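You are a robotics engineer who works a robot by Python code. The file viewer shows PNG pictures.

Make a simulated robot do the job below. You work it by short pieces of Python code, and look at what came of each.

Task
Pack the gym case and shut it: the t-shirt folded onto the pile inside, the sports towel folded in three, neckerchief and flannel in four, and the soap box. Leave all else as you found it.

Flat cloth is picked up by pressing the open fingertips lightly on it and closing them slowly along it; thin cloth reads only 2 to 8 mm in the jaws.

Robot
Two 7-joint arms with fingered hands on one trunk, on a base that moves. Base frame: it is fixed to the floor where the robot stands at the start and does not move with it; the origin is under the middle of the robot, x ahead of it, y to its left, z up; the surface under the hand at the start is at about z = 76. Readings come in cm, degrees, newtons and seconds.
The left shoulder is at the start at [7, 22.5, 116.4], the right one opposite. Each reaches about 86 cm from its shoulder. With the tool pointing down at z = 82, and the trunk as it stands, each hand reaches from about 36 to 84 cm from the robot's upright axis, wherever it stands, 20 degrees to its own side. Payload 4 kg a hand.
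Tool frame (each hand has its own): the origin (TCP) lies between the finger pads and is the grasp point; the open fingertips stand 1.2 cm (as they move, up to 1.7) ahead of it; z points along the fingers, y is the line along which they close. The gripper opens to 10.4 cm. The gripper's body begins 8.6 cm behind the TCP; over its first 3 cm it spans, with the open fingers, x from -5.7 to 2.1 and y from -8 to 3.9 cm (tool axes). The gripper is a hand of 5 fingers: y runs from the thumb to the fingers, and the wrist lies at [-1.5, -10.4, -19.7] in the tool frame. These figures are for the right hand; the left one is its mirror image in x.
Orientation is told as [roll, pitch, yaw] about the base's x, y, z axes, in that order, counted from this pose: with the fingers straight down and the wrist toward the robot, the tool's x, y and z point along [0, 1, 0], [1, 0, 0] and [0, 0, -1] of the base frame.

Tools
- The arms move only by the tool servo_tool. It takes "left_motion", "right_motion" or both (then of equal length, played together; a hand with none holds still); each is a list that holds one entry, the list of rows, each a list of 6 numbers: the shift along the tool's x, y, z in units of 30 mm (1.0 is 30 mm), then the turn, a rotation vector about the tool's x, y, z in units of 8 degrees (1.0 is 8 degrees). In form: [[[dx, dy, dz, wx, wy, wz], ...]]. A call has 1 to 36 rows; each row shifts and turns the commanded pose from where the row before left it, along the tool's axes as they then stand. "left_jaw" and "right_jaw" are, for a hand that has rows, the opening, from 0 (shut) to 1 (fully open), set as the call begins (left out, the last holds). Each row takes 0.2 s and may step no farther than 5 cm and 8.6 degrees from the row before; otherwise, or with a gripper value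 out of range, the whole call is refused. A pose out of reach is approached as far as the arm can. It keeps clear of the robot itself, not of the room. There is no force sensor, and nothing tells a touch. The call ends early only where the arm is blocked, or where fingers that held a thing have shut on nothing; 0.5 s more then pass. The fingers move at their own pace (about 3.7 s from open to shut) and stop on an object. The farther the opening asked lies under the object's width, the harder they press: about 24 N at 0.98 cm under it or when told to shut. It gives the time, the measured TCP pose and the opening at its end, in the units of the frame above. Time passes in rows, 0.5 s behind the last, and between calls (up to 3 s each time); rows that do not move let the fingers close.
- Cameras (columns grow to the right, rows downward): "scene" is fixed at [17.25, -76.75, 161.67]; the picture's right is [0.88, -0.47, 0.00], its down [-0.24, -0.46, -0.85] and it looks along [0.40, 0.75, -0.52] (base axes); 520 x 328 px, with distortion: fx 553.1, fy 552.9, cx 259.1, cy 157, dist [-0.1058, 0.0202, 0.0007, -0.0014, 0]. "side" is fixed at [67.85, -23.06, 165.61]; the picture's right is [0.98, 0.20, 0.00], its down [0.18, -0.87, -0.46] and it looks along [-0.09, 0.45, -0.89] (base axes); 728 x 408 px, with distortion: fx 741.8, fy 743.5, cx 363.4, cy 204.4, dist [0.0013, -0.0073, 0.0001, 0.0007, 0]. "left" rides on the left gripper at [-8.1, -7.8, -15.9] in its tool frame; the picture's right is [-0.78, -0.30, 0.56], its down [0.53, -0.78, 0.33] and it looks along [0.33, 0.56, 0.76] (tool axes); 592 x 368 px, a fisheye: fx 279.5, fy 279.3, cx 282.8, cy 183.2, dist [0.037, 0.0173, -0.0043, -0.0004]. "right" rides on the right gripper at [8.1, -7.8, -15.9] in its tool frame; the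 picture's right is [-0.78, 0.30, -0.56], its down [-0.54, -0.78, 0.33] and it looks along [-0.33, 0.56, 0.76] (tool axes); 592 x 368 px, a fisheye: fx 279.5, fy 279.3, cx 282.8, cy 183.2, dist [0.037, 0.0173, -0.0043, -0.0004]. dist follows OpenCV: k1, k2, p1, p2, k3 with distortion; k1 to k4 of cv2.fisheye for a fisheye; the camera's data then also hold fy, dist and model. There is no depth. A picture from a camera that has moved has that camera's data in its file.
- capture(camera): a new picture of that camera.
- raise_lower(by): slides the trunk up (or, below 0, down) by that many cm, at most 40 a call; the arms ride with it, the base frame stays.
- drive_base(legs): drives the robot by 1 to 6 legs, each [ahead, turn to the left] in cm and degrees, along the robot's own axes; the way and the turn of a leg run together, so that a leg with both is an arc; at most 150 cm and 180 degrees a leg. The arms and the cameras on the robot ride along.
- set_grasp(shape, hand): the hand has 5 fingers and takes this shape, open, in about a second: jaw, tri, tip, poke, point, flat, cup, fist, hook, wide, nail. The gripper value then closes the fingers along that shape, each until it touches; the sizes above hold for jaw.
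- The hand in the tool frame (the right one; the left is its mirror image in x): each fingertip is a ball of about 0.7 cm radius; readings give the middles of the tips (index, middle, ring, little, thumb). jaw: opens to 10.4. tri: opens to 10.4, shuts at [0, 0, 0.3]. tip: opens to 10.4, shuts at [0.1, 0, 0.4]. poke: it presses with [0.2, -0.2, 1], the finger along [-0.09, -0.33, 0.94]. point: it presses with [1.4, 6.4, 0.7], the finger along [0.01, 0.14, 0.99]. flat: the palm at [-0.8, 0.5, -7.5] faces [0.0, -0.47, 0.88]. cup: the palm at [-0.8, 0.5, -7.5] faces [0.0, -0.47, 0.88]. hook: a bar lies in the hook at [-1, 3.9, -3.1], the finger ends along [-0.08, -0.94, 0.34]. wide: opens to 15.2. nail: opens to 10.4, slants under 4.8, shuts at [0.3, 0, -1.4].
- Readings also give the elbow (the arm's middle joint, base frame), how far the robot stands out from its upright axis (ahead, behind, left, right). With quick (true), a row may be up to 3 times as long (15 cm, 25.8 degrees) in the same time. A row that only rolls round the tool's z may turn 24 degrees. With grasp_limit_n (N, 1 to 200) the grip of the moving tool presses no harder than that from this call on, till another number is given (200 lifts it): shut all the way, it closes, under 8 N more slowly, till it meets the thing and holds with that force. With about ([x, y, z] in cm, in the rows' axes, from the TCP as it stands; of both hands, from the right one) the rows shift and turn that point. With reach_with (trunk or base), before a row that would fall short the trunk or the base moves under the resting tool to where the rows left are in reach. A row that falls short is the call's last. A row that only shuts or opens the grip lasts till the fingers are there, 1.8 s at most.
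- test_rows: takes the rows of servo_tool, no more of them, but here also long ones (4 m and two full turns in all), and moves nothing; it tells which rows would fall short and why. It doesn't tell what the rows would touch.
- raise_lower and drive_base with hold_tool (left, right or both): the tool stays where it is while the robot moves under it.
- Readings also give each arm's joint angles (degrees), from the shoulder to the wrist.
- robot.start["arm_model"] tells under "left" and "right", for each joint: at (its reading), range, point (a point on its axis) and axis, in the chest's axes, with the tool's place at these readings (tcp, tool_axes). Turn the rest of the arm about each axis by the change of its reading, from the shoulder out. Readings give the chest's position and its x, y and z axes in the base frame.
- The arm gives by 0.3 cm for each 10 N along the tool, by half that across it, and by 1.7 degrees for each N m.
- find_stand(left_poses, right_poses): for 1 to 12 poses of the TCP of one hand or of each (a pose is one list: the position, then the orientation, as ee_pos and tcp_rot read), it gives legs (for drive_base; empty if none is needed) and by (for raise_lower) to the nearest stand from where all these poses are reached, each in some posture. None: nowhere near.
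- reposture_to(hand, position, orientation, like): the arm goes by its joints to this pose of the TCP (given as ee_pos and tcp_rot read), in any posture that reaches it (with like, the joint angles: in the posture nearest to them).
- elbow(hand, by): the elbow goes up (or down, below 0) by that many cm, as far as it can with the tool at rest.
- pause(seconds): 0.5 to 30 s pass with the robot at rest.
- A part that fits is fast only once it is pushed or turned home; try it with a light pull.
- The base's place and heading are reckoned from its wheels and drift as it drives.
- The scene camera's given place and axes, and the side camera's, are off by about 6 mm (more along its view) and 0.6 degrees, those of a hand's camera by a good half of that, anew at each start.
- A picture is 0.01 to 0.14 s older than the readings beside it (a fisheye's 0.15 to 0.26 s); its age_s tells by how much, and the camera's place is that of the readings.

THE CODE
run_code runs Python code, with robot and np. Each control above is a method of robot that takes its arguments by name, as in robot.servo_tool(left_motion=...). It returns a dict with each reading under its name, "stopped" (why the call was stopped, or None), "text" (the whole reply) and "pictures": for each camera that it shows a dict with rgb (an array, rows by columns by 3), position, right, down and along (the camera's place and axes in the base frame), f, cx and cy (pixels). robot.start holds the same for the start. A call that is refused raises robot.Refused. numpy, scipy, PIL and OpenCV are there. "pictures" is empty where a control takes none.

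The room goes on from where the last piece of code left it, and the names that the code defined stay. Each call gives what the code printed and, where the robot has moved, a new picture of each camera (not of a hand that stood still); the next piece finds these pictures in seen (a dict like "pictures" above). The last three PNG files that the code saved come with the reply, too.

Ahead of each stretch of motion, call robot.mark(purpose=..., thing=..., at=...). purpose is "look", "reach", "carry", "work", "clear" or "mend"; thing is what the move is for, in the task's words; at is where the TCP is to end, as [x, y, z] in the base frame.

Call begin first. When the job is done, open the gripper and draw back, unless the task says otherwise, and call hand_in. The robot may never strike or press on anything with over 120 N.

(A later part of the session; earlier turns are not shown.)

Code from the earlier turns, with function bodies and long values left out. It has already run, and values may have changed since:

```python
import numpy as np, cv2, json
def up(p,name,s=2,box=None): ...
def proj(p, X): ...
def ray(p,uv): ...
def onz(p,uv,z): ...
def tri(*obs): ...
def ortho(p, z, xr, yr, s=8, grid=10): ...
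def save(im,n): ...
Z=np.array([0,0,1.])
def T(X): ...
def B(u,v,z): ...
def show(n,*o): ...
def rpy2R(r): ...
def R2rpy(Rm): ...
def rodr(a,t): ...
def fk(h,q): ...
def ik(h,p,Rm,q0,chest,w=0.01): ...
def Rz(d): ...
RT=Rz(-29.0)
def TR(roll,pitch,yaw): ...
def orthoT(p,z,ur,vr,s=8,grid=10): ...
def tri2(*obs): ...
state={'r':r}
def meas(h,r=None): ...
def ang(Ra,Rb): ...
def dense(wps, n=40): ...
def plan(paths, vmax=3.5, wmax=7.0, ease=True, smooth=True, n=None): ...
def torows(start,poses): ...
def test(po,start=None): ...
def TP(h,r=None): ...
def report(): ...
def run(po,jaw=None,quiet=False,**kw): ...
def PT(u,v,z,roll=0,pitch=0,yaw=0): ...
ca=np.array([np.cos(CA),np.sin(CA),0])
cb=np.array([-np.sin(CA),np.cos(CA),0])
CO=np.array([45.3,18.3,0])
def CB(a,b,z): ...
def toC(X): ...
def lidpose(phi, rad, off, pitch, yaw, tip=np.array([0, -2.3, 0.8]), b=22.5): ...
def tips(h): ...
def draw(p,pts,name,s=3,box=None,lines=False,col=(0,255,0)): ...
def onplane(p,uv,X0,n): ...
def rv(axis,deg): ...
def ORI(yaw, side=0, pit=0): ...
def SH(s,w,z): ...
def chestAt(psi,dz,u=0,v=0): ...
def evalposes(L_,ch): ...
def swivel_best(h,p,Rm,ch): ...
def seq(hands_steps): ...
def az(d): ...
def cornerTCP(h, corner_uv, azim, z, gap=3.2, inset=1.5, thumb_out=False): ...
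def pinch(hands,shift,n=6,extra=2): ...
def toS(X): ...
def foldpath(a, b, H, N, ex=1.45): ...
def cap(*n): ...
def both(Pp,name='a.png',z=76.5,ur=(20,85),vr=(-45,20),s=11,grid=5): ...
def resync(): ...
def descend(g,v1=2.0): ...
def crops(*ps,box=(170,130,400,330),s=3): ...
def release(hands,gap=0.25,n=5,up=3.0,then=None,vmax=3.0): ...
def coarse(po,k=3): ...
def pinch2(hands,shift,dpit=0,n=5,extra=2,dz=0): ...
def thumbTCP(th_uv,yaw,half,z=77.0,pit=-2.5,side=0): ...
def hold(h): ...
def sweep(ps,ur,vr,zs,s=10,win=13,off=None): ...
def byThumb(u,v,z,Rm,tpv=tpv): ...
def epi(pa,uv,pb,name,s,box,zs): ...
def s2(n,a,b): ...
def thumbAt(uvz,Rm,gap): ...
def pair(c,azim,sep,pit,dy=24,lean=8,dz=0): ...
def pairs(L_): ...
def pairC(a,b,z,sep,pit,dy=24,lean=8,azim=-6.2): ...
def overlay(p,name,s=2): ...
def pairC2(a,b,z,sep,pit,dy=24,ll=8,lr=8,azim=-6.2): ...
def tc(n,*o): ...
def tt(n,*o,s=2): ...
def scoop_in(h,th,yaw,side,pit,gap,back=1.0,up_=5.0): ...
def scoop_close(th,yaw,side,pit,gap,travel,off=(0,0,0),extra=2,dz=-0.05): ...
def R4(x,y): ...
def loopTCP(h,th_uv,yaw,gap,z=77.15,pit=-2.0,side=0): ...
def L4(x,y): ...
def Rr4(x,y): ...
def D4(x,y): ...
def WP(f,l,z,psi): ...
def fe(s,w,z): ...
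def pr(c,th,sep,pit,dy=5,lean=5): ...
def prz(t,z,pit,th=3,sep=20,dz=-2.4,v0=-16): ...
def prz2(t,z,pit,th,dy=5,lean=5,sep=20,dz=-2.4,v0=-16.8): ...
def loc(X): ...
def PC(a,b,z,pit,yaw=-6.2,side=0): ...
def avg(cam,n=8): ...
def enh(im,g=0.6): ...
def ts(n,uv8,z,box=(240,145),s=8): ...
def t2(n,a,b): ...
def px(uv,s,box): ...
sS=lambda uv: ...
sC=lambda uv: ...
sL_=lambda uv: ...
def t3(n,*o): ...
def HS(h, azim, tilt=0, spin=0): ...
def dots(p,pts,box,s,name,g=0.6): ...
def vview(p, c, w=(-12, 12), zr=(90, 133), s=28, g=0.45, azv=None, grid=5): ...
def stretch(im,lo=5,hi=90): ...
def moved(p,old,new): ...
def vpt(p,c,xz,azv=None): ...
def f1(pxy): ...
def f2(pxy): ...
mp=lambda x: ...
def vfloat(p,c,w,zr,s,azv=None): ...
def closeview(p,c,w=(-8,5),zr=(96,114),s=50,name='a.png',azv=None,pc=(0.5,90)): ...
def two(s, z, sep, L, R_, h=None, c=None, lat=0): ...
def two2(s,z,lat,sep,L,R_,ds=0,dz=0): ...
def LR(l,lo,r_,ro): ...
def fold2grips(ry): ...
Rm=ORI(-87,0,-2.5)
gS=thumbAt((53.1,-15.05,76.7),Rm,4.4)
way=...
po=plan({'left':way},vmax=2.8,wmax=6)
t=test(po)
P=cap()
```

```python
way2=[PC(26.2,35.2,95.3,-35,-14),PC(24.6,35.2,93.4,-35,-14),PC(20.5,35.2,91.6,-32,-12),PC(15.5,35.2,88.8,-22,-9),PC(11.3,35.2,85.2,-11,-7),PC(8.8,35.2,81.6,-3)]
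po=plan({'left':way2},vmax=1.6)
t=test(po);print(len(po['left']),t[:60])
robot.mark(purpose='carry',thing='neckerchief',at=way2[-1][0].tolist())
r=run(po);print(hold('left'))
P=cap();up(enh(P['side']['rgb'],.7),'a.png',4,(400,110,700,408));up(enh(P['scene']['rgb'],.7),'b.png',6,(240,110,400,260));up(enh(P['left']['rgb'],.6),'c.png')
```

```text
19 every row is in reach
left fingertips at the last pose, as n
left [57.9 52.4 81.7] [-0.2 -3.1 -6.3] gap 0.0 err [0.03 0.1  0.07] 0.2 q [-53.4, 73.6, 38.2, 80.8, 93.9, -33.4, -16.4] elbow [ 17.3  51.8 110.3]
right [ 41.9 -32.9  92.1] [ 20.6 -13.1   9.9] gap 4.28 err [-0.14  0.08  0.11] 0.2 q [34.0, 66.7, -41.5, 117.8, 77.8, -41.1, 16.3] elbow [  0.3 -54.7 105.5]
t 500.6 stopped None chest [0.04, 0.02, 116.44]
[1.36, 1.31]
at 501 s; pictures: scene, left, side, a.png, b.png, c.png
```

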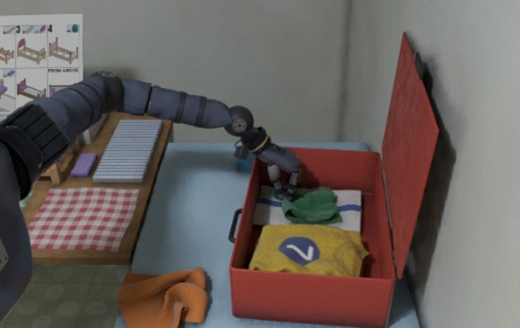

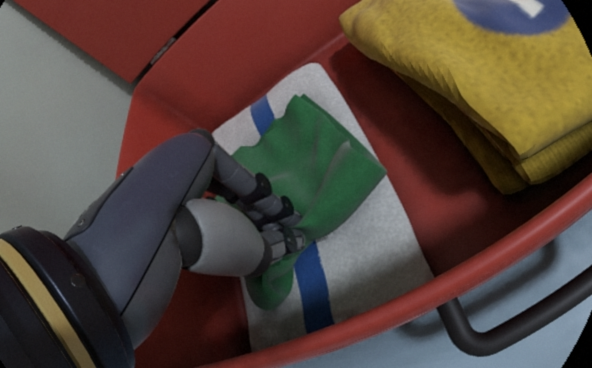

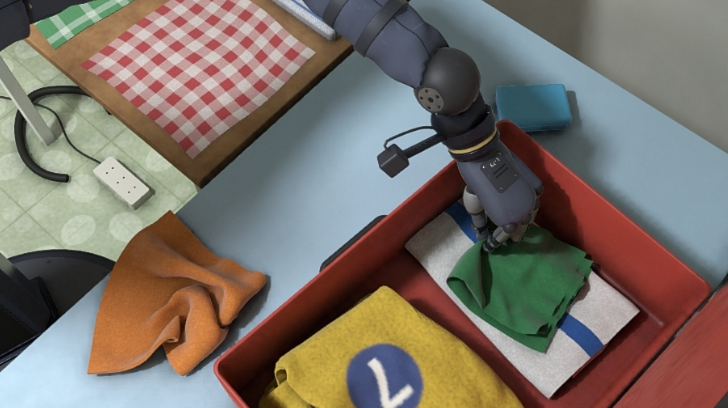

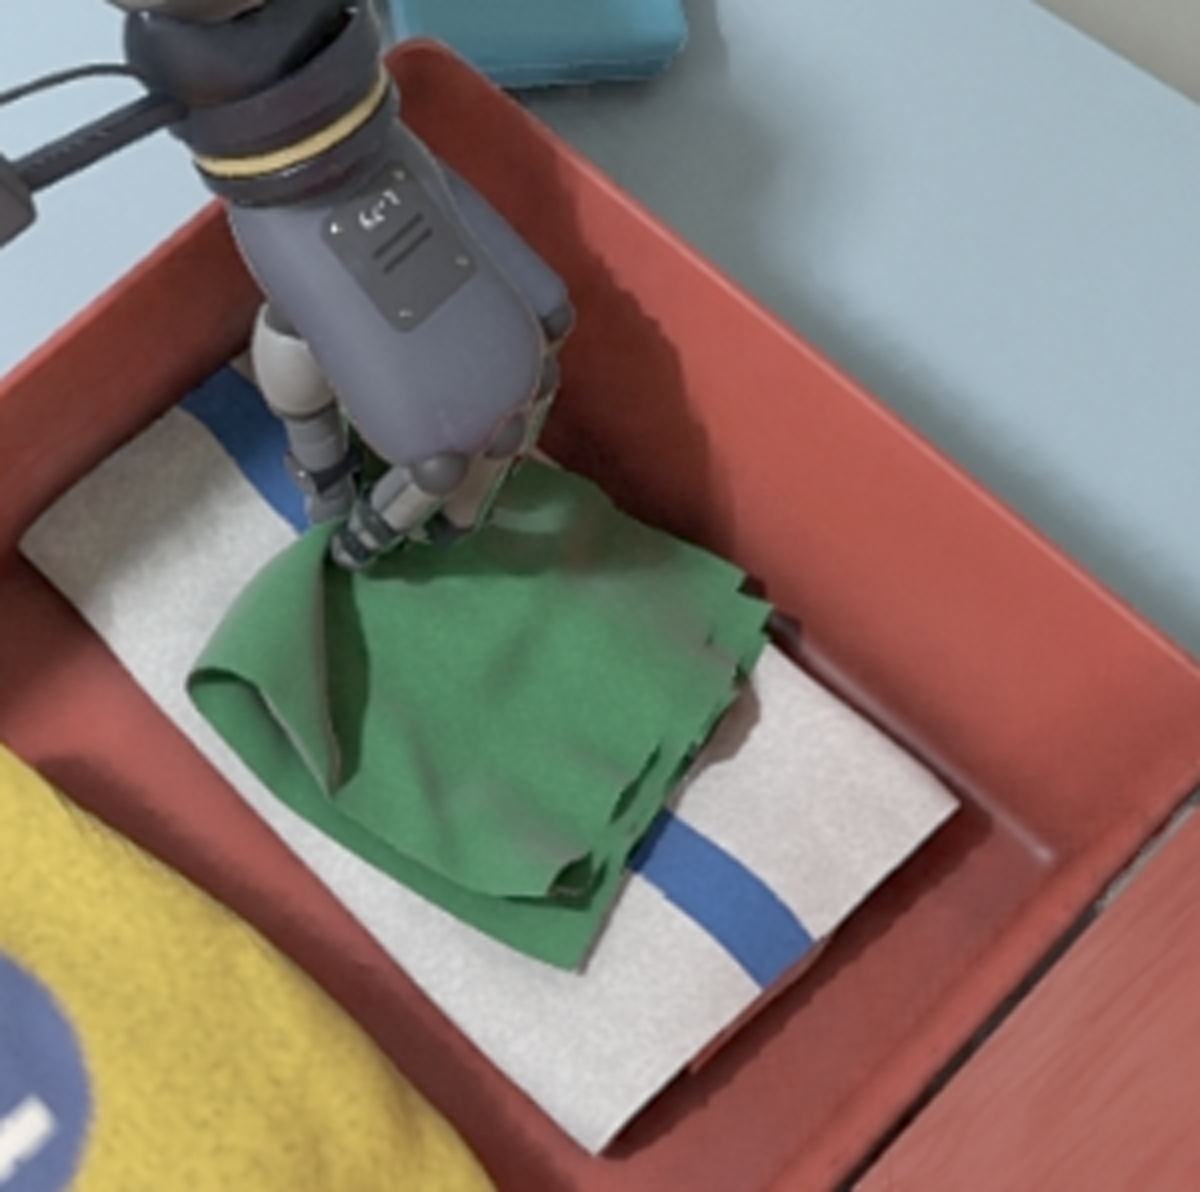

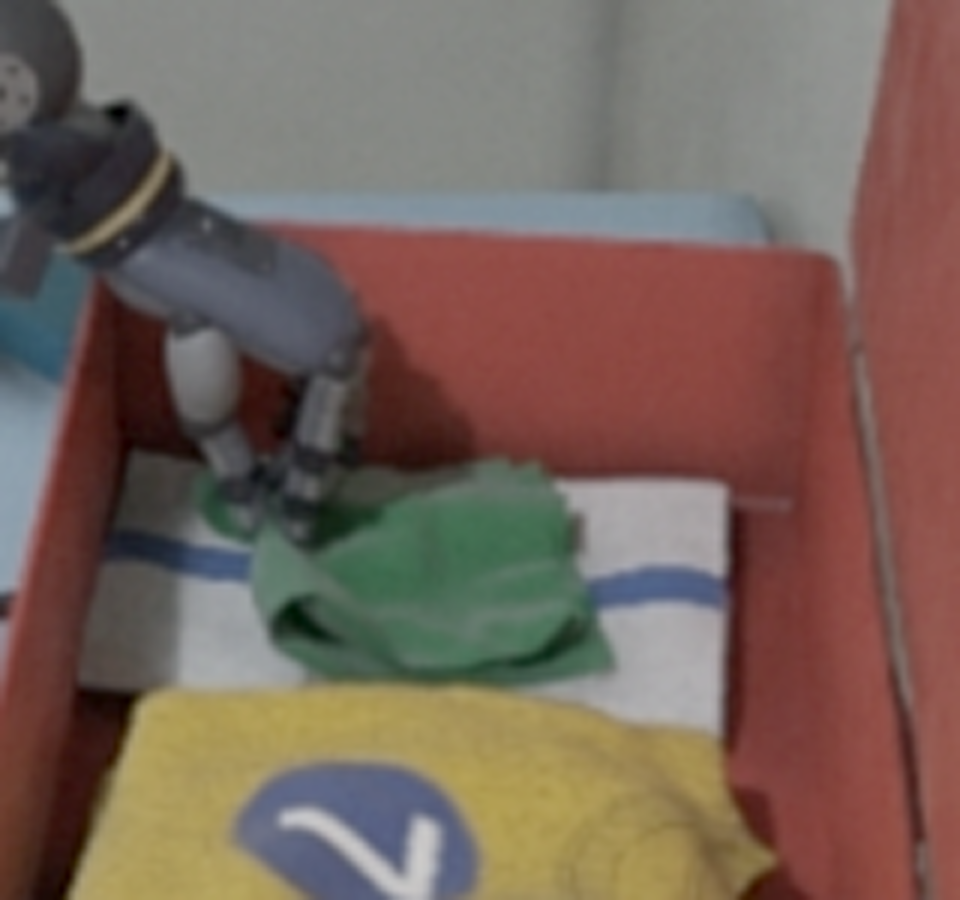

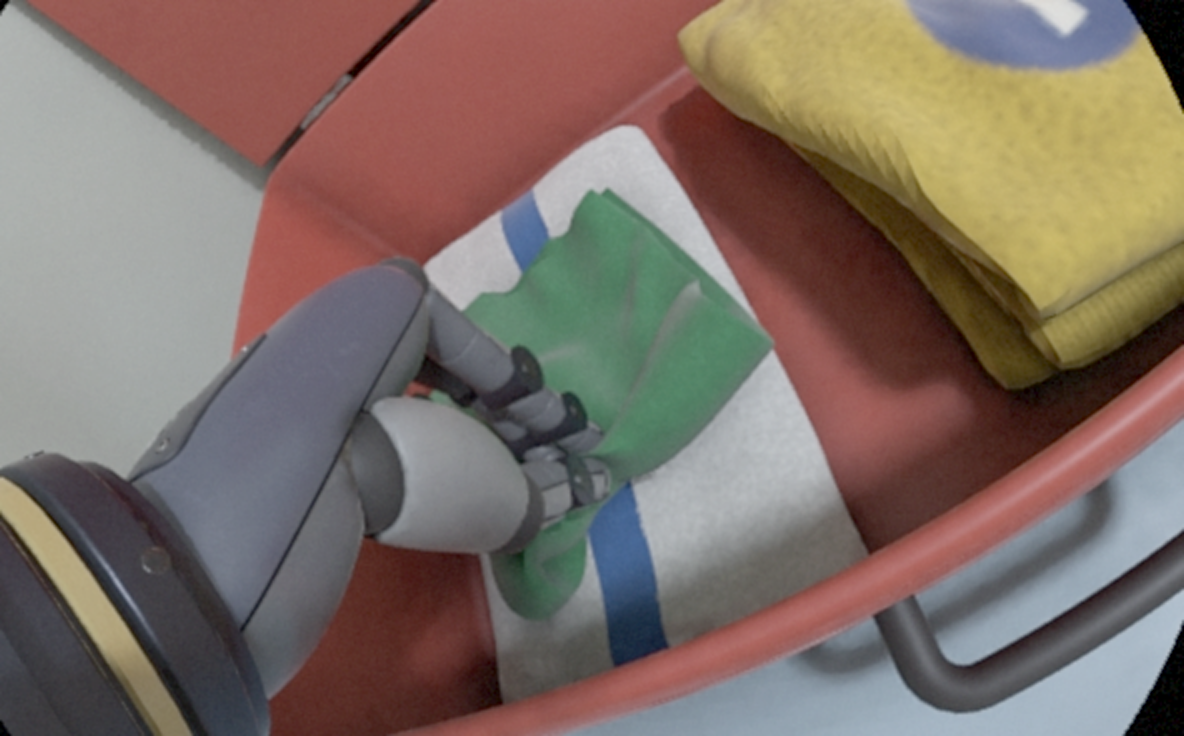

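```python
po={'left':[PC(8.6,35.2,81.5,-3),PC(8.6,35.2,81.3,-3),PC(8.7,35.2,81.3,-3),PC(8.8,35.2,81.4,-3),PC(8.8,35.2,81.6,-3),PC(8.7,35.2,82.2,-3),PC(8.4,35.2,83.6,-3),PC(7.9,35.2,85.8,-3),PC(7.2,35.0,88.6,-3),PC(6.2,34.6,91.6,-3),PC(5.2,34.2,94,-3),PC(4.8,34,95.2,-3)]}
robot.mark(purpose='clear',thing='neckerchief',at=po['left'][-1][0].tolist())
r=run(po,{'left':0.38})
S=avg('side',5);Sc=avg('scene',6);L3=avg('left',4)
up(enh(S['rgb'],.7),'a.png',5,(400,150,660,400));up(enh(Sc['rgb'],.7),'b.png',7,(240,150,380,250));up(enh(L3['rgb'],.6),'c.png',4,(220,80,480,330))
```

```text
left [53.8 51.7 95.3] [-0.2 -3.1 -6.3] gap 3.89 err [0.03 0.09 0.07] 0.2 q [-45.7, 61.5, 65.3, 96.4, 78.5, -67.5, -9.9] elbow [ 12.9  50.8 105.9]
right [ 41.9 -32.9  92.1] [ 20.6 -13.1   9.9] gap 4.28 err [-0.14  0.05  0.1 ] 0.2 q [34.1, 66.7, -41.5, 117.8, 77.9, -41.1, 16.4] elbow [  0.3 -54.7 105.4]
t 503.5 stopped None chest [0.02, -0.01, 116.38]
at 503 s; pictures: scene, left, side, a.png, b.png, c.png
```

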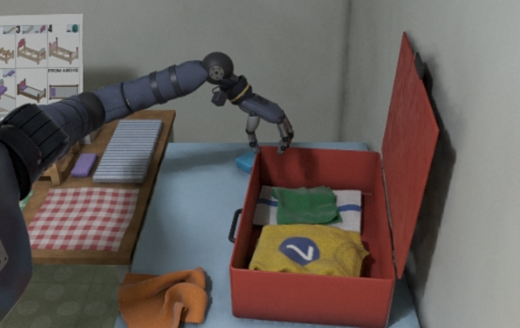

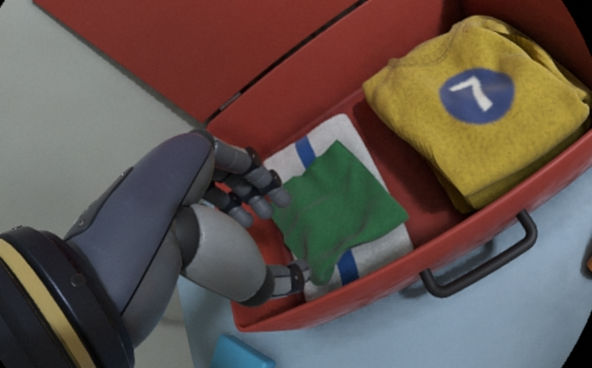

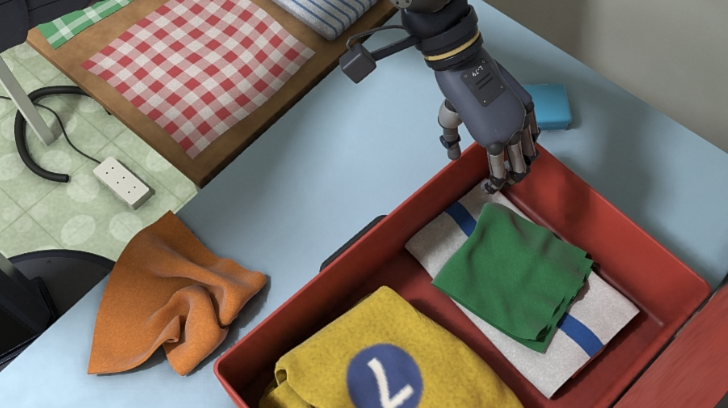

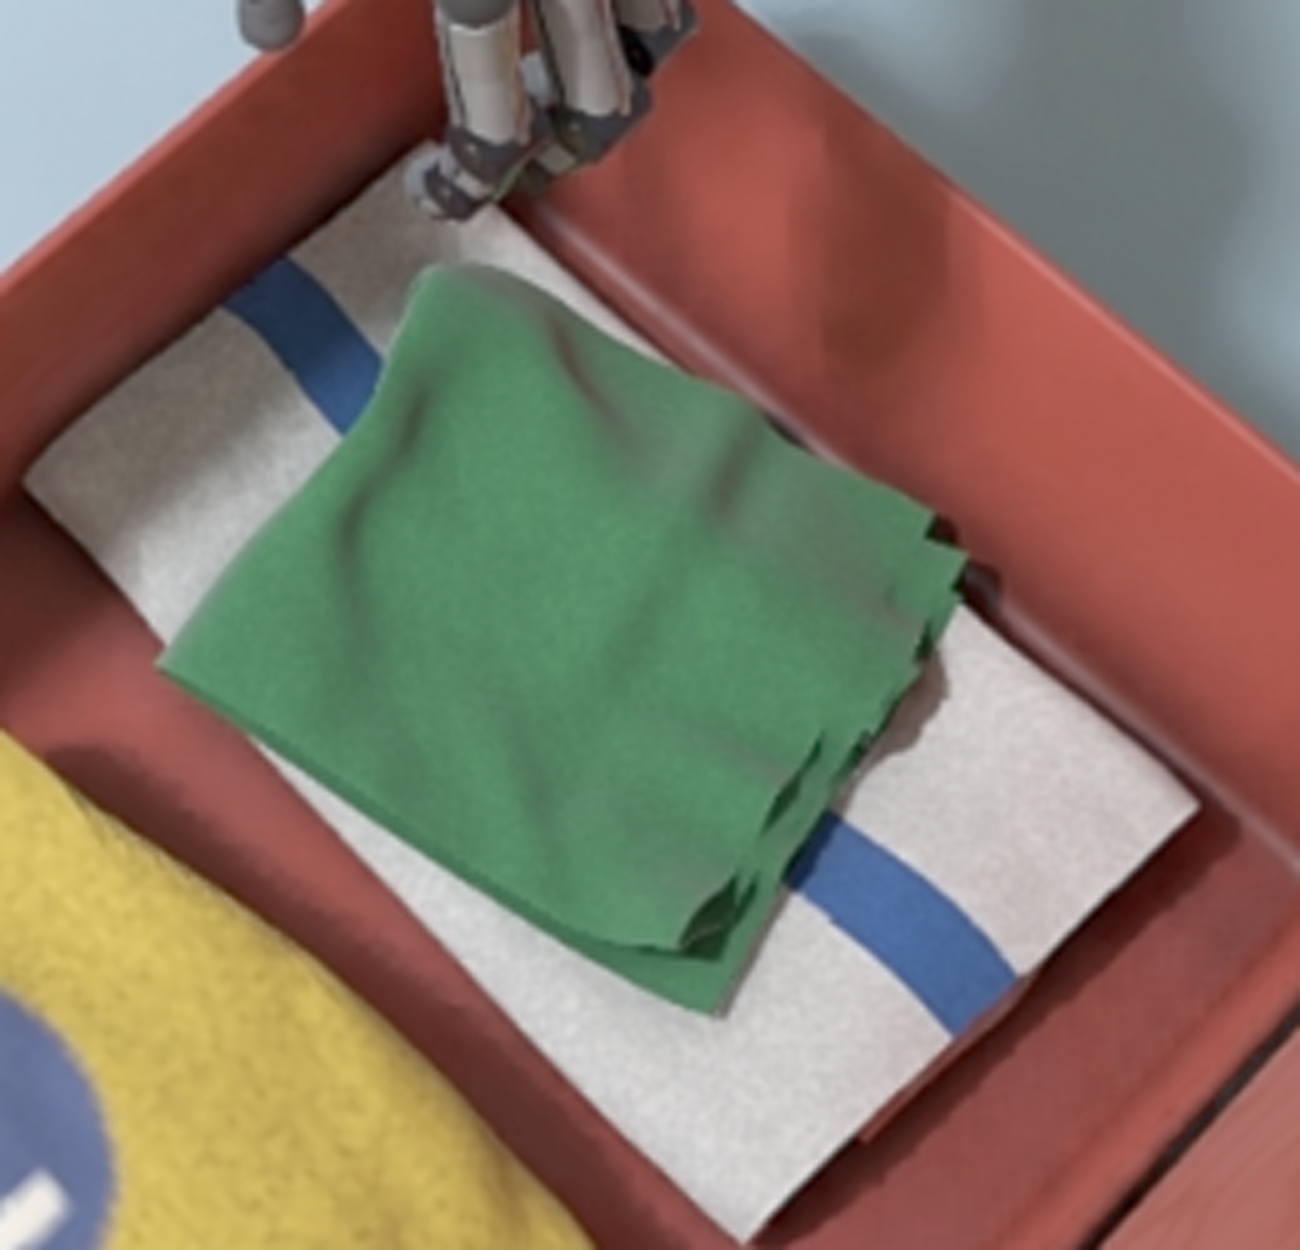

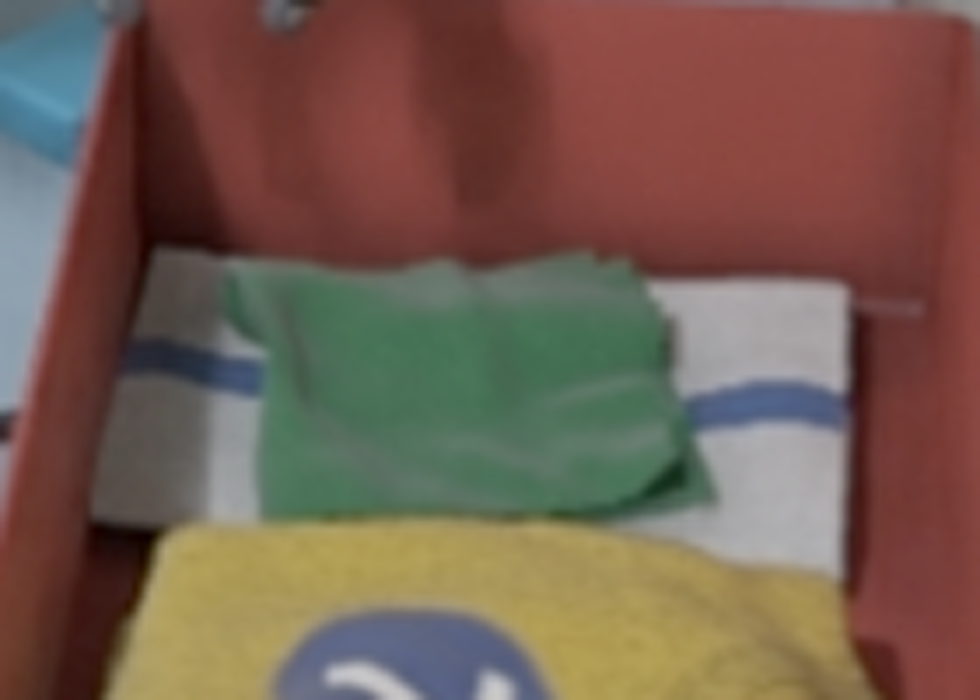

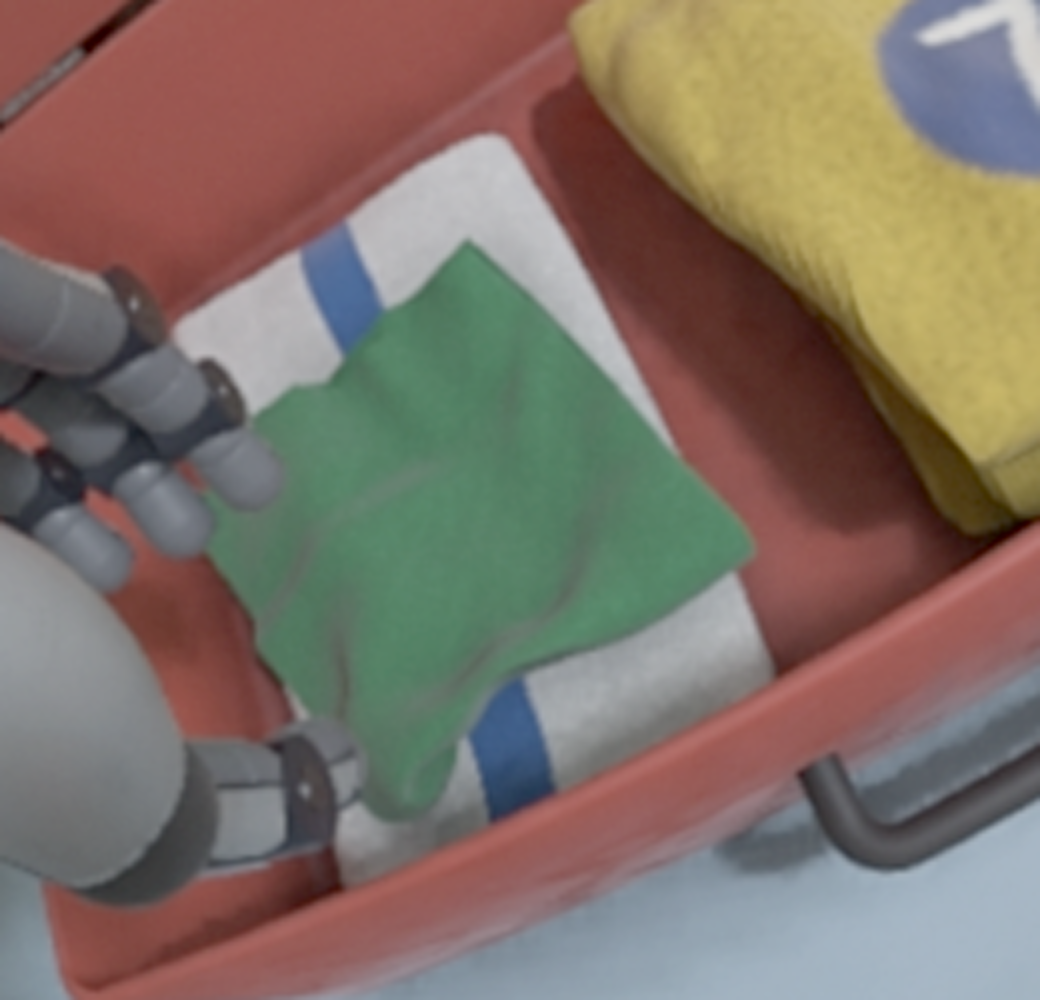

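```python
sS=lambda uv:(S,px(uv,5,(400,150)));sC=lambda uv:(Sc,px(uv,7,(240,150)));sL_=lambda uv:(L3,px(uv,4,(220,80)))
def t4(n,*o):
    X,e=tri(*o);print(n,toC(X),e)
t4('FR',sS((160,665)),sL_((753,550)));t4('BR',sS((718,1015)),sL_((470,240)));t4('BR c',sS((718,1015)),sC((718,497)))
t4('BRtop',sS((685,945)),sC((640,490)));t4('BL',sS((968,552)),sC((635,262)));t4('BL2',sS((933,515)),sC((590,253)));t4('FL',sS((435,268)),sC((228,270)));t4('FL l',sS((430,275)),sL_((400,810)))
t4('towel BR',sS((742,1243)),sL_((490,135)));t4('towel BL',sS((1198,803)),sC((850,283)));t4('towel FR',sS((23,482)),sC((90,522)));t4('towel FL',sS((430,140)),sC((157,250)))
def orthoC(p,z,ar,br,s):
    A_=np.arange(ar[1],ar[0],-1/s);B_=np.arange(br[1],br[0],-1/s)
    X=CO+A_[:,None,None]*ca+B_[None,:,None]*cb+z*Z
    uv=np.array(proj(p,X.reshape(-1,3)@RT.T)).reshape(len(A_),len(B_),2).astype(np.float32)
    im=cv2.remap(p['rgb'],uv[...,0],uv[...,1],cv2.INTER_CUBIC).copy()
    for a in range(int(np.ceil(ar[0]/5)*5),int(ar[1]),5): cv2.line(im,(0,int((ar[1]-a)*s)),(im.shape[1],int((ar[1]-a)*s)),(200,200,200));cv2.putText(im,str(a),(0,int((ar[1]-a)*s)),0,0.4,(255,0,255))
    for b in range(int(np.ceil(br[0]/5)*5),int(br[1]),5): cv2.line(im,(int((br[1]-b)*s),0),(int((br[1]-b)*s),im.shape[0]),(200,200,200));cv2.putText(im,str(b),(int((br[1]-b)*s),12),0,0.4,(255,0,255))
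    return im
save(enh(orthoC(S,79,(-2,32),(18,48),24),.7),'a.png')
```

```text
FR [ 6.7 26.6 80.4] [0.23, 0.23]
BR [21.7 29.6 80.6] [0.07, 0.07]
BR c [21.8 29.4 81.2] [0.0, 0.0]
BRtop [19.6 30.6 80.3] [0.45, 0.45]
BL [18.6 42.6 81.7] [0.17, 0.17]
BL2 [17.1 42.7 81.8] [0.06, 0.06]
FL [ 4.3 38.3 82.9] [0.15, 0.15]
FL l [ 4.4 38.3 82.7] [0.17, 0.17]
towel BR [25.7 26.6 80. ] [0.35, 0.35]
towel BL [26.3 41.1 82.4] [0.13, 0.13]
towel FR [ 0.6 27.7 79.4] [0.02, 0.02]
towel FL [ 1.2 41.8 81.2] [0.09, 0.09]
at 503 s; pictures: a.png
```

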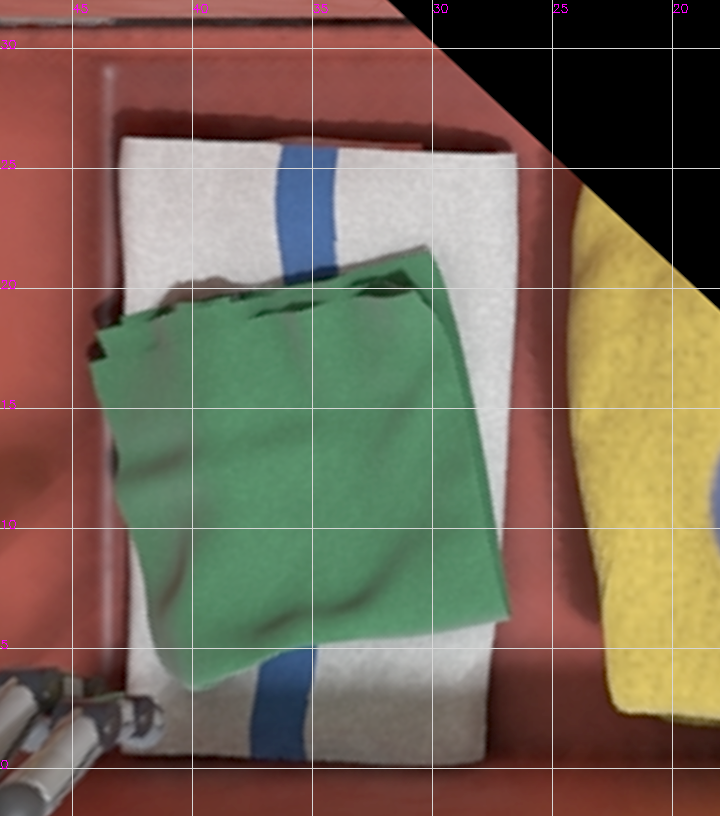

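```python
ps=avg('side',8); pc_=avg('scene',8)
up(ps,'a.png',2)
up(pc_,'b.png',2)
save(orthoT(ps,77,(12,52),(-2,42),s=22,grid=5),'c.png')
```

```text
at 503 s; pictures: a.png, b.png, c.png
```

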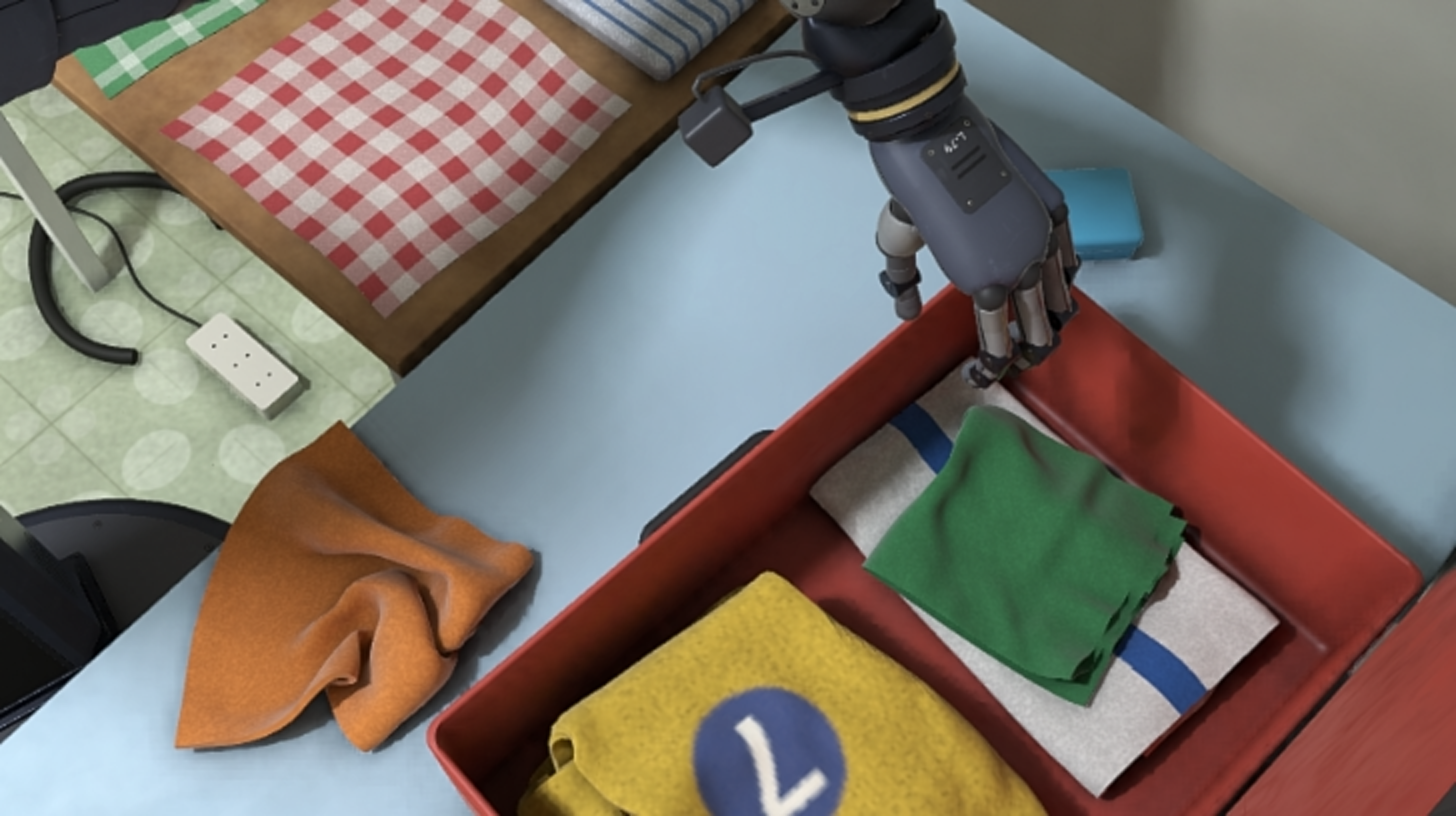

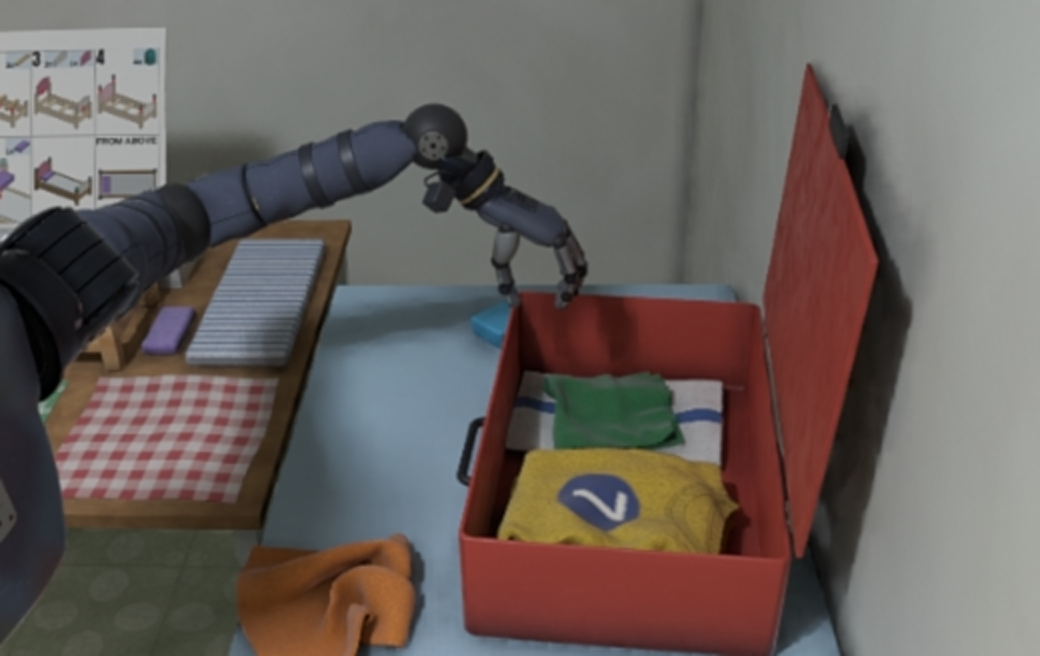

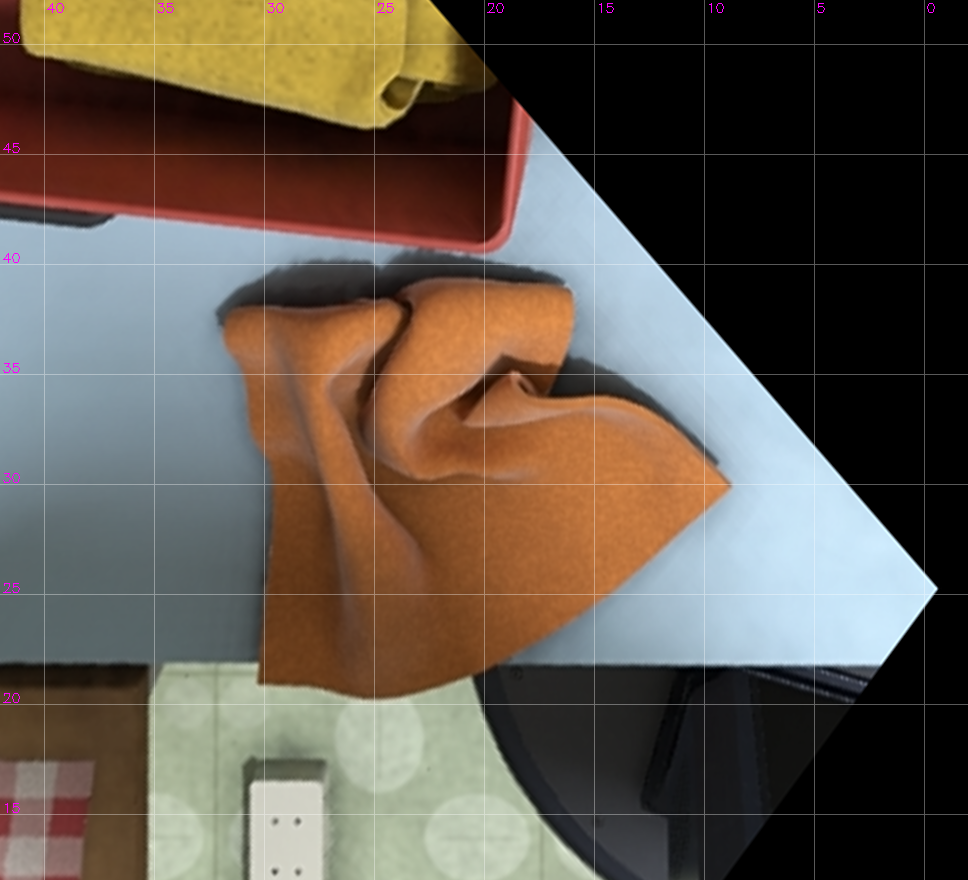

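```python
r=state['r']; print({k:r[k] for k in r if 'chest' in k or 'base' in k or 'stand' in k})
gL=loopTCP('left',(23.3,28.6),-90,4.0); gR=loopTCP('right',(30.6,11.7),126,4.0)
print(T(gL[0]),T(gR[0]))
for psi in (0,10,20,30):
    for dz in (0,6):
        print('psi',psi,'dz',dz)
        evalposes([('P2','left',*gL),('P1','right',*gR),('P2up','left',gL[0]+Z*12,gL[1]),('P1up','right',gR[0]+Z*12,gR[1])],chestAt(psi,dz))
```

```text
{'stands out': [56.0, 27.0, 72.0, 60.0], 'chest position': [0.02, -0.01, 116.38], 'chest axes': [[0.6954, -0.7186, -0.0001], [0.7186, 0.6954, -0.0001], [0.0001, -0.0001, 1.0]]}
[23.3 25.8 77.2] [29.  14.  77.2]
psi 0 dz 0
  P2        left   e=0.0 mg=13 q=[14, 90, -62, 131, 101, -32, -74] elbow=[  8.3  55.5 115.1] wrist=[24.8 36.9 96.5]
  P1        right  e=0.0 mg=28 q=[38, 5, -70, 96, 68, -78, -50] elbow=[ 27.8 -23.3  90.7] wrist=[36.7  5.8 96.5]
  P2up      left   e=0.6 mg=3 q=[78, 103, -101, 141, 113, -54, -68] elbow=[  1.6  55.1 117.2] wrist=[ 25.5  37.5 108.2]
  P1up      right  e=0.0 mg=25 q=[49, 2, -65, 106, 76, -87, -36] elbow=[ 32.3 -21.9  95.2] wrist=[ 36.7   5.8 108.5]
psi 0 dz 6
  P2        left   e=0.0 mg=22 q=[-1, 81, -52, 122, 96, -32, -77] elbow=[  8.1  54.8 115.6] wrist=[24.8 36.9 96.5]
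  P1        right  e=0.0 mg=27 q=[33, 4, -71, 89, 65, -74, -58] elbow=[ 25.5 -23.1  95.1] wrist=[36.7  5.8 96.5]
  P2up      left   e=0.0 mg=6 q=[53, 97, -91, 138, 105, -40, -71] elbow=[  5.1  55.5 123.8] wrist=[ 24.8  36.9 108.5]
  P1up      right  e=0.0 mg=27 q=[43, 4, -68, 102, 71, -83, -43] elbow=[ 30.  -22.9  98.7] wrist=[ 36.7   5.8 108.5]
psi 10 dz 0
  P2        left   e=0.0 mg=18 q=[7, 71, -41, 126, 91, -56, -67] elbow=[  0.5  54.3 104.9] wrist=[24.8 36.9 96.5]
  P1        right  e=0.0 mg=38 q=[36, 15, -67, 105, 67, -75, -44] elbow=[ 31.4 -24.2  90.8] wrist=[36.7  5.8 96.5]
  P2up      left   e=0.0 mg=6 q=[53, 85, -71, 138, 108, -56, -60] elbow=[  1.2  56.3 114.2] wrist=[ 24.8  36.9 108.5]
  P1up      right  e=0.0 mg=30 q=[47, 13, -62, 114, 75, -85, -30] elbow=[ 35.9 -22.1  95. ] wrist=[ 36.7   5.8 108.5]
psi 10 dz 6
  P2        left   e=0.0 mg=26 q=[3, 65, -42, 118, 87, -54, -73] elbow=[  0.2  52.6 107.2] wrist=[24.8 36.9 96.5]
  P1        right  e=0.0 mg=38 q=[32, 15, -68, 97, 64, -70, -52] elbow=[ 29.2 -24.3  95.2] wrist=[36.7  5.8 96.5]
  P2up      left   e=0.0 mg=11 q=[12, 78, -39, 133, 98, -57, -62] elbow=[  0.6  55.4 114.7] wrist=[ 24.8  36.9 108.5]
  P1up      right  e=0.0 mg=33 q=[41, 14, -65, 111, 70, -80, -37] elbow=[ 33.6 -23.5  98.6] wrist=[ 36.7   5.8 108.5]
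psi 20 dz 0
  P2        left   e=0.0 mg=24 q=[17, 55, -43, 120, 86, -73, -66] elbow=[-3.1 50.6 97.5] wrist=[24.8 36.9 96.5]
  P1        right  e=0.0 mg=31 q=[33, 26, -64, 113, 65, -71, -38] elbow=[ 35.  -24.7  91.4] wrist=[36.7  5.8 96.5]
  P2up      left   e=0.0 mg=13 q=[26, 56, -32, 131, 97, -85, -52] elbow=[-0.9 52.  99.6] wrist=[ 24.8  36.9 108.5]
  P1up      right  e=0.0 mg=21 q=[44, 24, -58, 123, 74, -82, -24] elbow=[ 39.3 -22.1  95.1] wrist=[ 36.7   5.8 108.5]
psi 20 dz 6
  P2        left   e=0.0 mg=32 q=[14, 51, -46, 112, 82, -68, -73] elbow=[ -3.3  49.1 101.6] wrist=[24.8 36.9 96.5]
  P1        right  e=0.0 mg=39 q=[29, 25, -66, 105, 63, -65, -46] elbow=[ 33.  -25.   95.9] wrist=[36.7  5.8 96.5]
  P2up      left   e=0.0 mg=17 q=[21, 56, -38, 127, 91, -78, -60] elbow=[ -2.4  51.5 104.8] wrist=[ 24.8  36.9 108.5]
  P1up      right  e=0.0 mg=25 q=[38, 25, -61, 119, 69, -77, -31] elbow=[ 37.1 -23.7  99. ] wrist=[ 36.7   5.8 108.5]
psi 30 dz 0
  P2        left   e=0.0 mg=31 q=[27, 41, -49, 113, 83, -82, -68] elbow=[-4.4 47.2 94. ] wrist=[24.8 36.9 96.5]
  P1        right  e=0.0 mg=24 q=[28, 37, -60, 120, 63, -66, -33] elbow=[ 38.6 -24.9  92.8] wrist=[36.7  5.8 96.5]
  P2up      left   e=0.0 mg=21 q=[37, 41, -42, 123, 94, -93, -53] elbow=[-1.2 49.1 96.6] wrist=[ 24.8  36.9 108.5]
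  P1up      right  e=0.0 mg=13 q=[40, 35, -53, 131, 73, -79, -19] elbow=[ 42.5 -21.9  95.9] wrist=[ 36.7   5.8 108.5]
psi 30 dz 6
  P2        left   e=0.0 mg=38 q=[23, 39, -52, 105, 80, -77, -76] elbow=[-4.9 45.8 98.5] wrist=[24.8 36.9 96.5]
  P1        right  e=0.0 mg=32 q=[24, 36, -62, 112, 61, -59, -40] elbow=[ 36.9 -25.2  97.4] wrist=[36.7  5.8 96.5]
  P2up      left   e=0.0 mg=25 q=[31, 42, -46, 119, 88, -87, -61] elbow=[ -3.2  48.3 101.3] wrist=[ 24.8  36.9 108.5]
  P1up      right  e=0.0 mg=17 q=[34, 37, -57, 127, 67, -73, -26] elbow=[ 40.4 -23.8 100.1] wrist=[ 36.7   5.8 108.5]
at 503 s; pictures: none, as the robot has not moved
```

```python
gL=loopTCP('left',(23.3,28.7),-90,4.4); gR=loopTCP('right',(29.6,11.6),42,4.2)
print(T(gL[0]),T(gR[0]))
for psi in (5,15,25):
    for dz in (0,6):
        print('psi',psi,'dz',dz)
        evalposes([('P2','left',*gL),('P1','right',*gR),('P2up','left',gL[0]+Z*10,gL[1]),('P1up','right',gR[0]+Z*10,gR[1])],chestAt(psi,dz))
up(ps,'a.png',5,(70,195,290,390))
```

```text
[23.3 25.7 77.2] [31.8 13.5 77.2]
psi 5 dz 0
  P2        left   e=0.0 mg=15 q=[8, 82, -50, 129, 96, -43, -69] elbow=[  4.3  55.5 110.5] wrist=[24.8 36.8 96.5]
  P1        right  e=0.0 mg=27 q=[48, 12, -96, 117, 11, -81, 68] elbow=[ 33.5 -24.7  94.5] wrist=[24.5  5.  96.5]
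  P2up      left   e=0.0 mg=5 q=[55, 93, -80, 139, 108, -49, -64] elbow=[  2.5  56.  116.5] wrist=[ 24.8  36.8 106.5]
  P1up      right  e=0.0 mg=18 q=[60, 9, -89, 126, 25, -93, 71] elbow=[ 37.6 -22.4  99.9] wrist=[ 24.5   5.  106.5]
psi 5 dz 6
  P2        left   e=0.0 mg=24 q=[-1, 73, -45, 120, 90, -44, -74] elbow=[  3.6  54.1 111.2] wrist=[24.8 36.8 96.5]
  P1        right  e=0.0 mg=35 q=[42, 13, -98, 109, 4, -73, 68] elbow=[ 31.  -25.4  98.1] wrist=[24.5  5.  96.5]
  P2up      left   e=0.0 mg=10 q=[16, 87, -52, 134, 100, -43, -67] elbow=[  4.2  56.  119.7] wrist=[ 24.8  36.8 106.5]
  P1up      right  e=0.0 mg=23 q=[53, 11, -94, 121, 16, -86, 69] elbow=[ 35.2 -23.9 102.4] wrist=[ 24.5   5.  106.5]
psi 15 dz 0
  P2        left   e=0.0 mg=20 q=[12, 62, -41, 124, 88, -66, -66] elbow=[ -1.8  52.4 100.4] wrist=[24.8 36.8 96.5]
  P1        right  e=0.0 mg=21 q=[8, 11, -59, 123, -9, -85, 33] elbow=[ 18.9 -23.   84.1] wrist=[24.5  5.  96.5]
  P2up      left   e=0.0 mg=11 q=[16, 65, -29, 133, 97, -75, -56] elbow=[ -1.1  53.6 102.7] wrist=[ 24.8  36.8 106.5]
  P1up      right  e=0.0 mg=11 q=[58, 17, -88, 133, 23, -98, 76] elbow=[ 41.  -20.4  99.5] wrist=[ 24.5   5.  106.5]
psi 15 dz 6
  P2        left   e=0.0 mg=29 q=[9, 58, -44, 115, 84, -62, -73] elbow=[ -1.9  50.8 104. ] wrist=[24.8 36.8 96.5]
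  P1        right  e=0.0 mg=29 q=[41, 21, -96, 115, 1, -77, 74] elbow=[ 34.8 -24.3  98.3] wrist=[24.5  5.  96.5]
  P2up      left   e=0.0 mg=16 q=[13, 64, -37, 128, 91, -69, -62] elbow=[ -1.7  53.1 107.7] wrist=[ 24.8  36.8 106.5]
  P1up      right  e=0.0 mg=16 q=[51, 19, -92, 128, 13, -91, 75] elbow=[ 38.7 -22.3 102.3] wrist=[ 24.5   5.  106.5]
psi 25 dz 0
  P2        left   e=0.0 mg=27 q=[23, 48, -46, 117, 84, -78, -67] elbow=[-3.8 48.9 95.4] wrist=[24.8 36.8 96.5]
  P1        right  e=0.0 mg=15 q=[2, 16, -52, 129, -13, -86, 37] elbow=[ 20.9 -23.4  84.3] wrist=[24.5  5.  96.5]
  P2up      left   e=0.0 mg=18 q=[30, 48, -39, 126, 93, -87, -55] elbow=[-1.7 50.3 97.4] wrist=[ 24.8  36.8 106.5]
  P1up      right  e=0.0 mg=5 q=[56, 26, -86, 139, 20, -103, 82] elbow=[ 44.1 -18.   99.3] wrist=[ 24.5   5.  106.5]
psi 25 dz 6
  P2        left   e=0.0 mg=35 q=[19, 45, -49, 109, 81, -73, -74] elbow=[-4.2 47.4 99.8] wrist=[24.8 36.8 96.5]
  P1        right  e=0.0 mg=24 q=[-3, 17, -51, 120, -15, -74, 38] elbow=[ 18.8 -24.9  90.3] wrist=[24.5  5.  96.5]
  P2up      left   e=0.0 mg=23 q=[25, 48, -44, 121, 87, -81, -62] elbow=[ -3.2  49.6 102.3] wrist=[ 24.8  36.8 106.5]
  P1up      right  e=0.0 mg=10 q=[7, 15, -54, 134, -10, -95, 37] elbow=[ 23.3 -21.6  90.5] wrist=[ 24.5   5.  106.5]
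at 503 s; pictures: a.png
```

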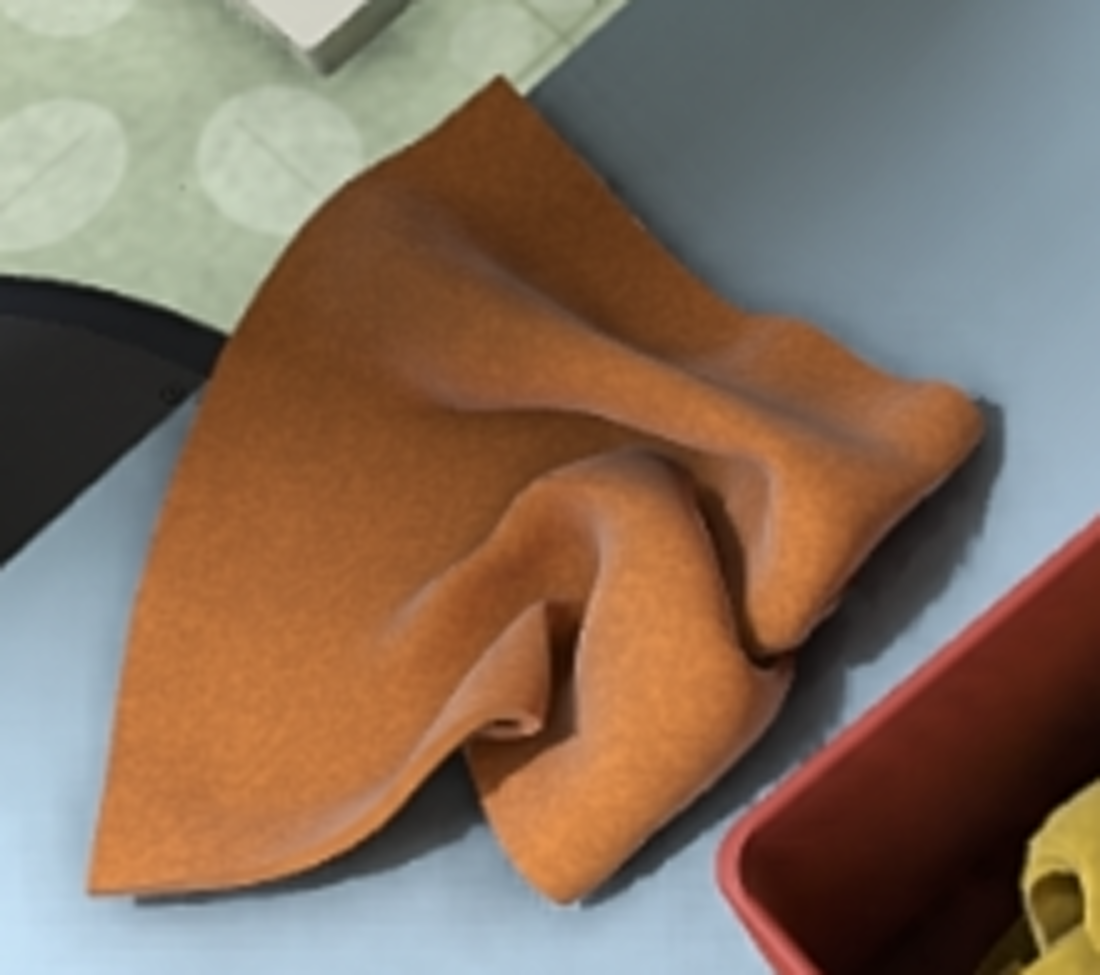

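```python
robot.mark(purpose='reach',thing='flannel',at=B(23.3,25.7,86).round(1).tolist())
r=robot.drive_base(legs=[[0,32]],hold_tool='left');state['r']=r;resync();report()
print(r['chest axes'])
oL=ORI(-90,0,-2);oR=ORI(42,0,-2)
po=plan({'left':[(B(40,40,97),ORI(-42,0,-3)),(B(24,27.5,87),oL)],'right':[(B(41,4,91),ORI(32,8,-8)),(B(31,11.5,87),oR)]},vmax=3.8,wmax=7)
print(len(po['left']),test(po))
```

```text
left [53.6 51.8 95.2] [ 0.1 -2.8 -6.1] gap 3.89 err [0. 0. 0.] 0.0 q [-65.6, 126.2, 47.5, 79.2, 114.3, -31.9, -7.9] elbow [ 12.8  53.5 123.7]
right [53.  -5.6 92.1] [ 20.5 -13.   42.4] gap 4.28 err [0. 0. 0.] 0.0 q [34.3, 66.5, -41.3, 117.7, 78.1, -41.7, 16.0] elbow [ 29.5 -46.1 105.3]
t 508.8 stopped None chest [0.03, -0.03, 116.32]
[[0.9713, -0.2378, -0.0002], [0.2378, 0.9713, 0.0001], [0.0002, -0.0002, 1.0]]
14 every row is in reach
left fingertips at the last pose, as now bent (base frame): [[32.5, 10.4, 86.7], [34.0, 9.6, 86.7], [35.5, 8.7, 87.1], [36.7, 7.9, 88.3], [35.7, 14.9, 86.6]]
right fingertips at the last pose, as now bent (base frame): [[35.3, -3.7, 86.7], [35.7, -5.4, 86.8], [36.1, -7.0, 87.1], [36.6, -8.4, 88.3], [29.9, -5.6, 86.6]]
at 509 s; pictures: scene, right, side
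```

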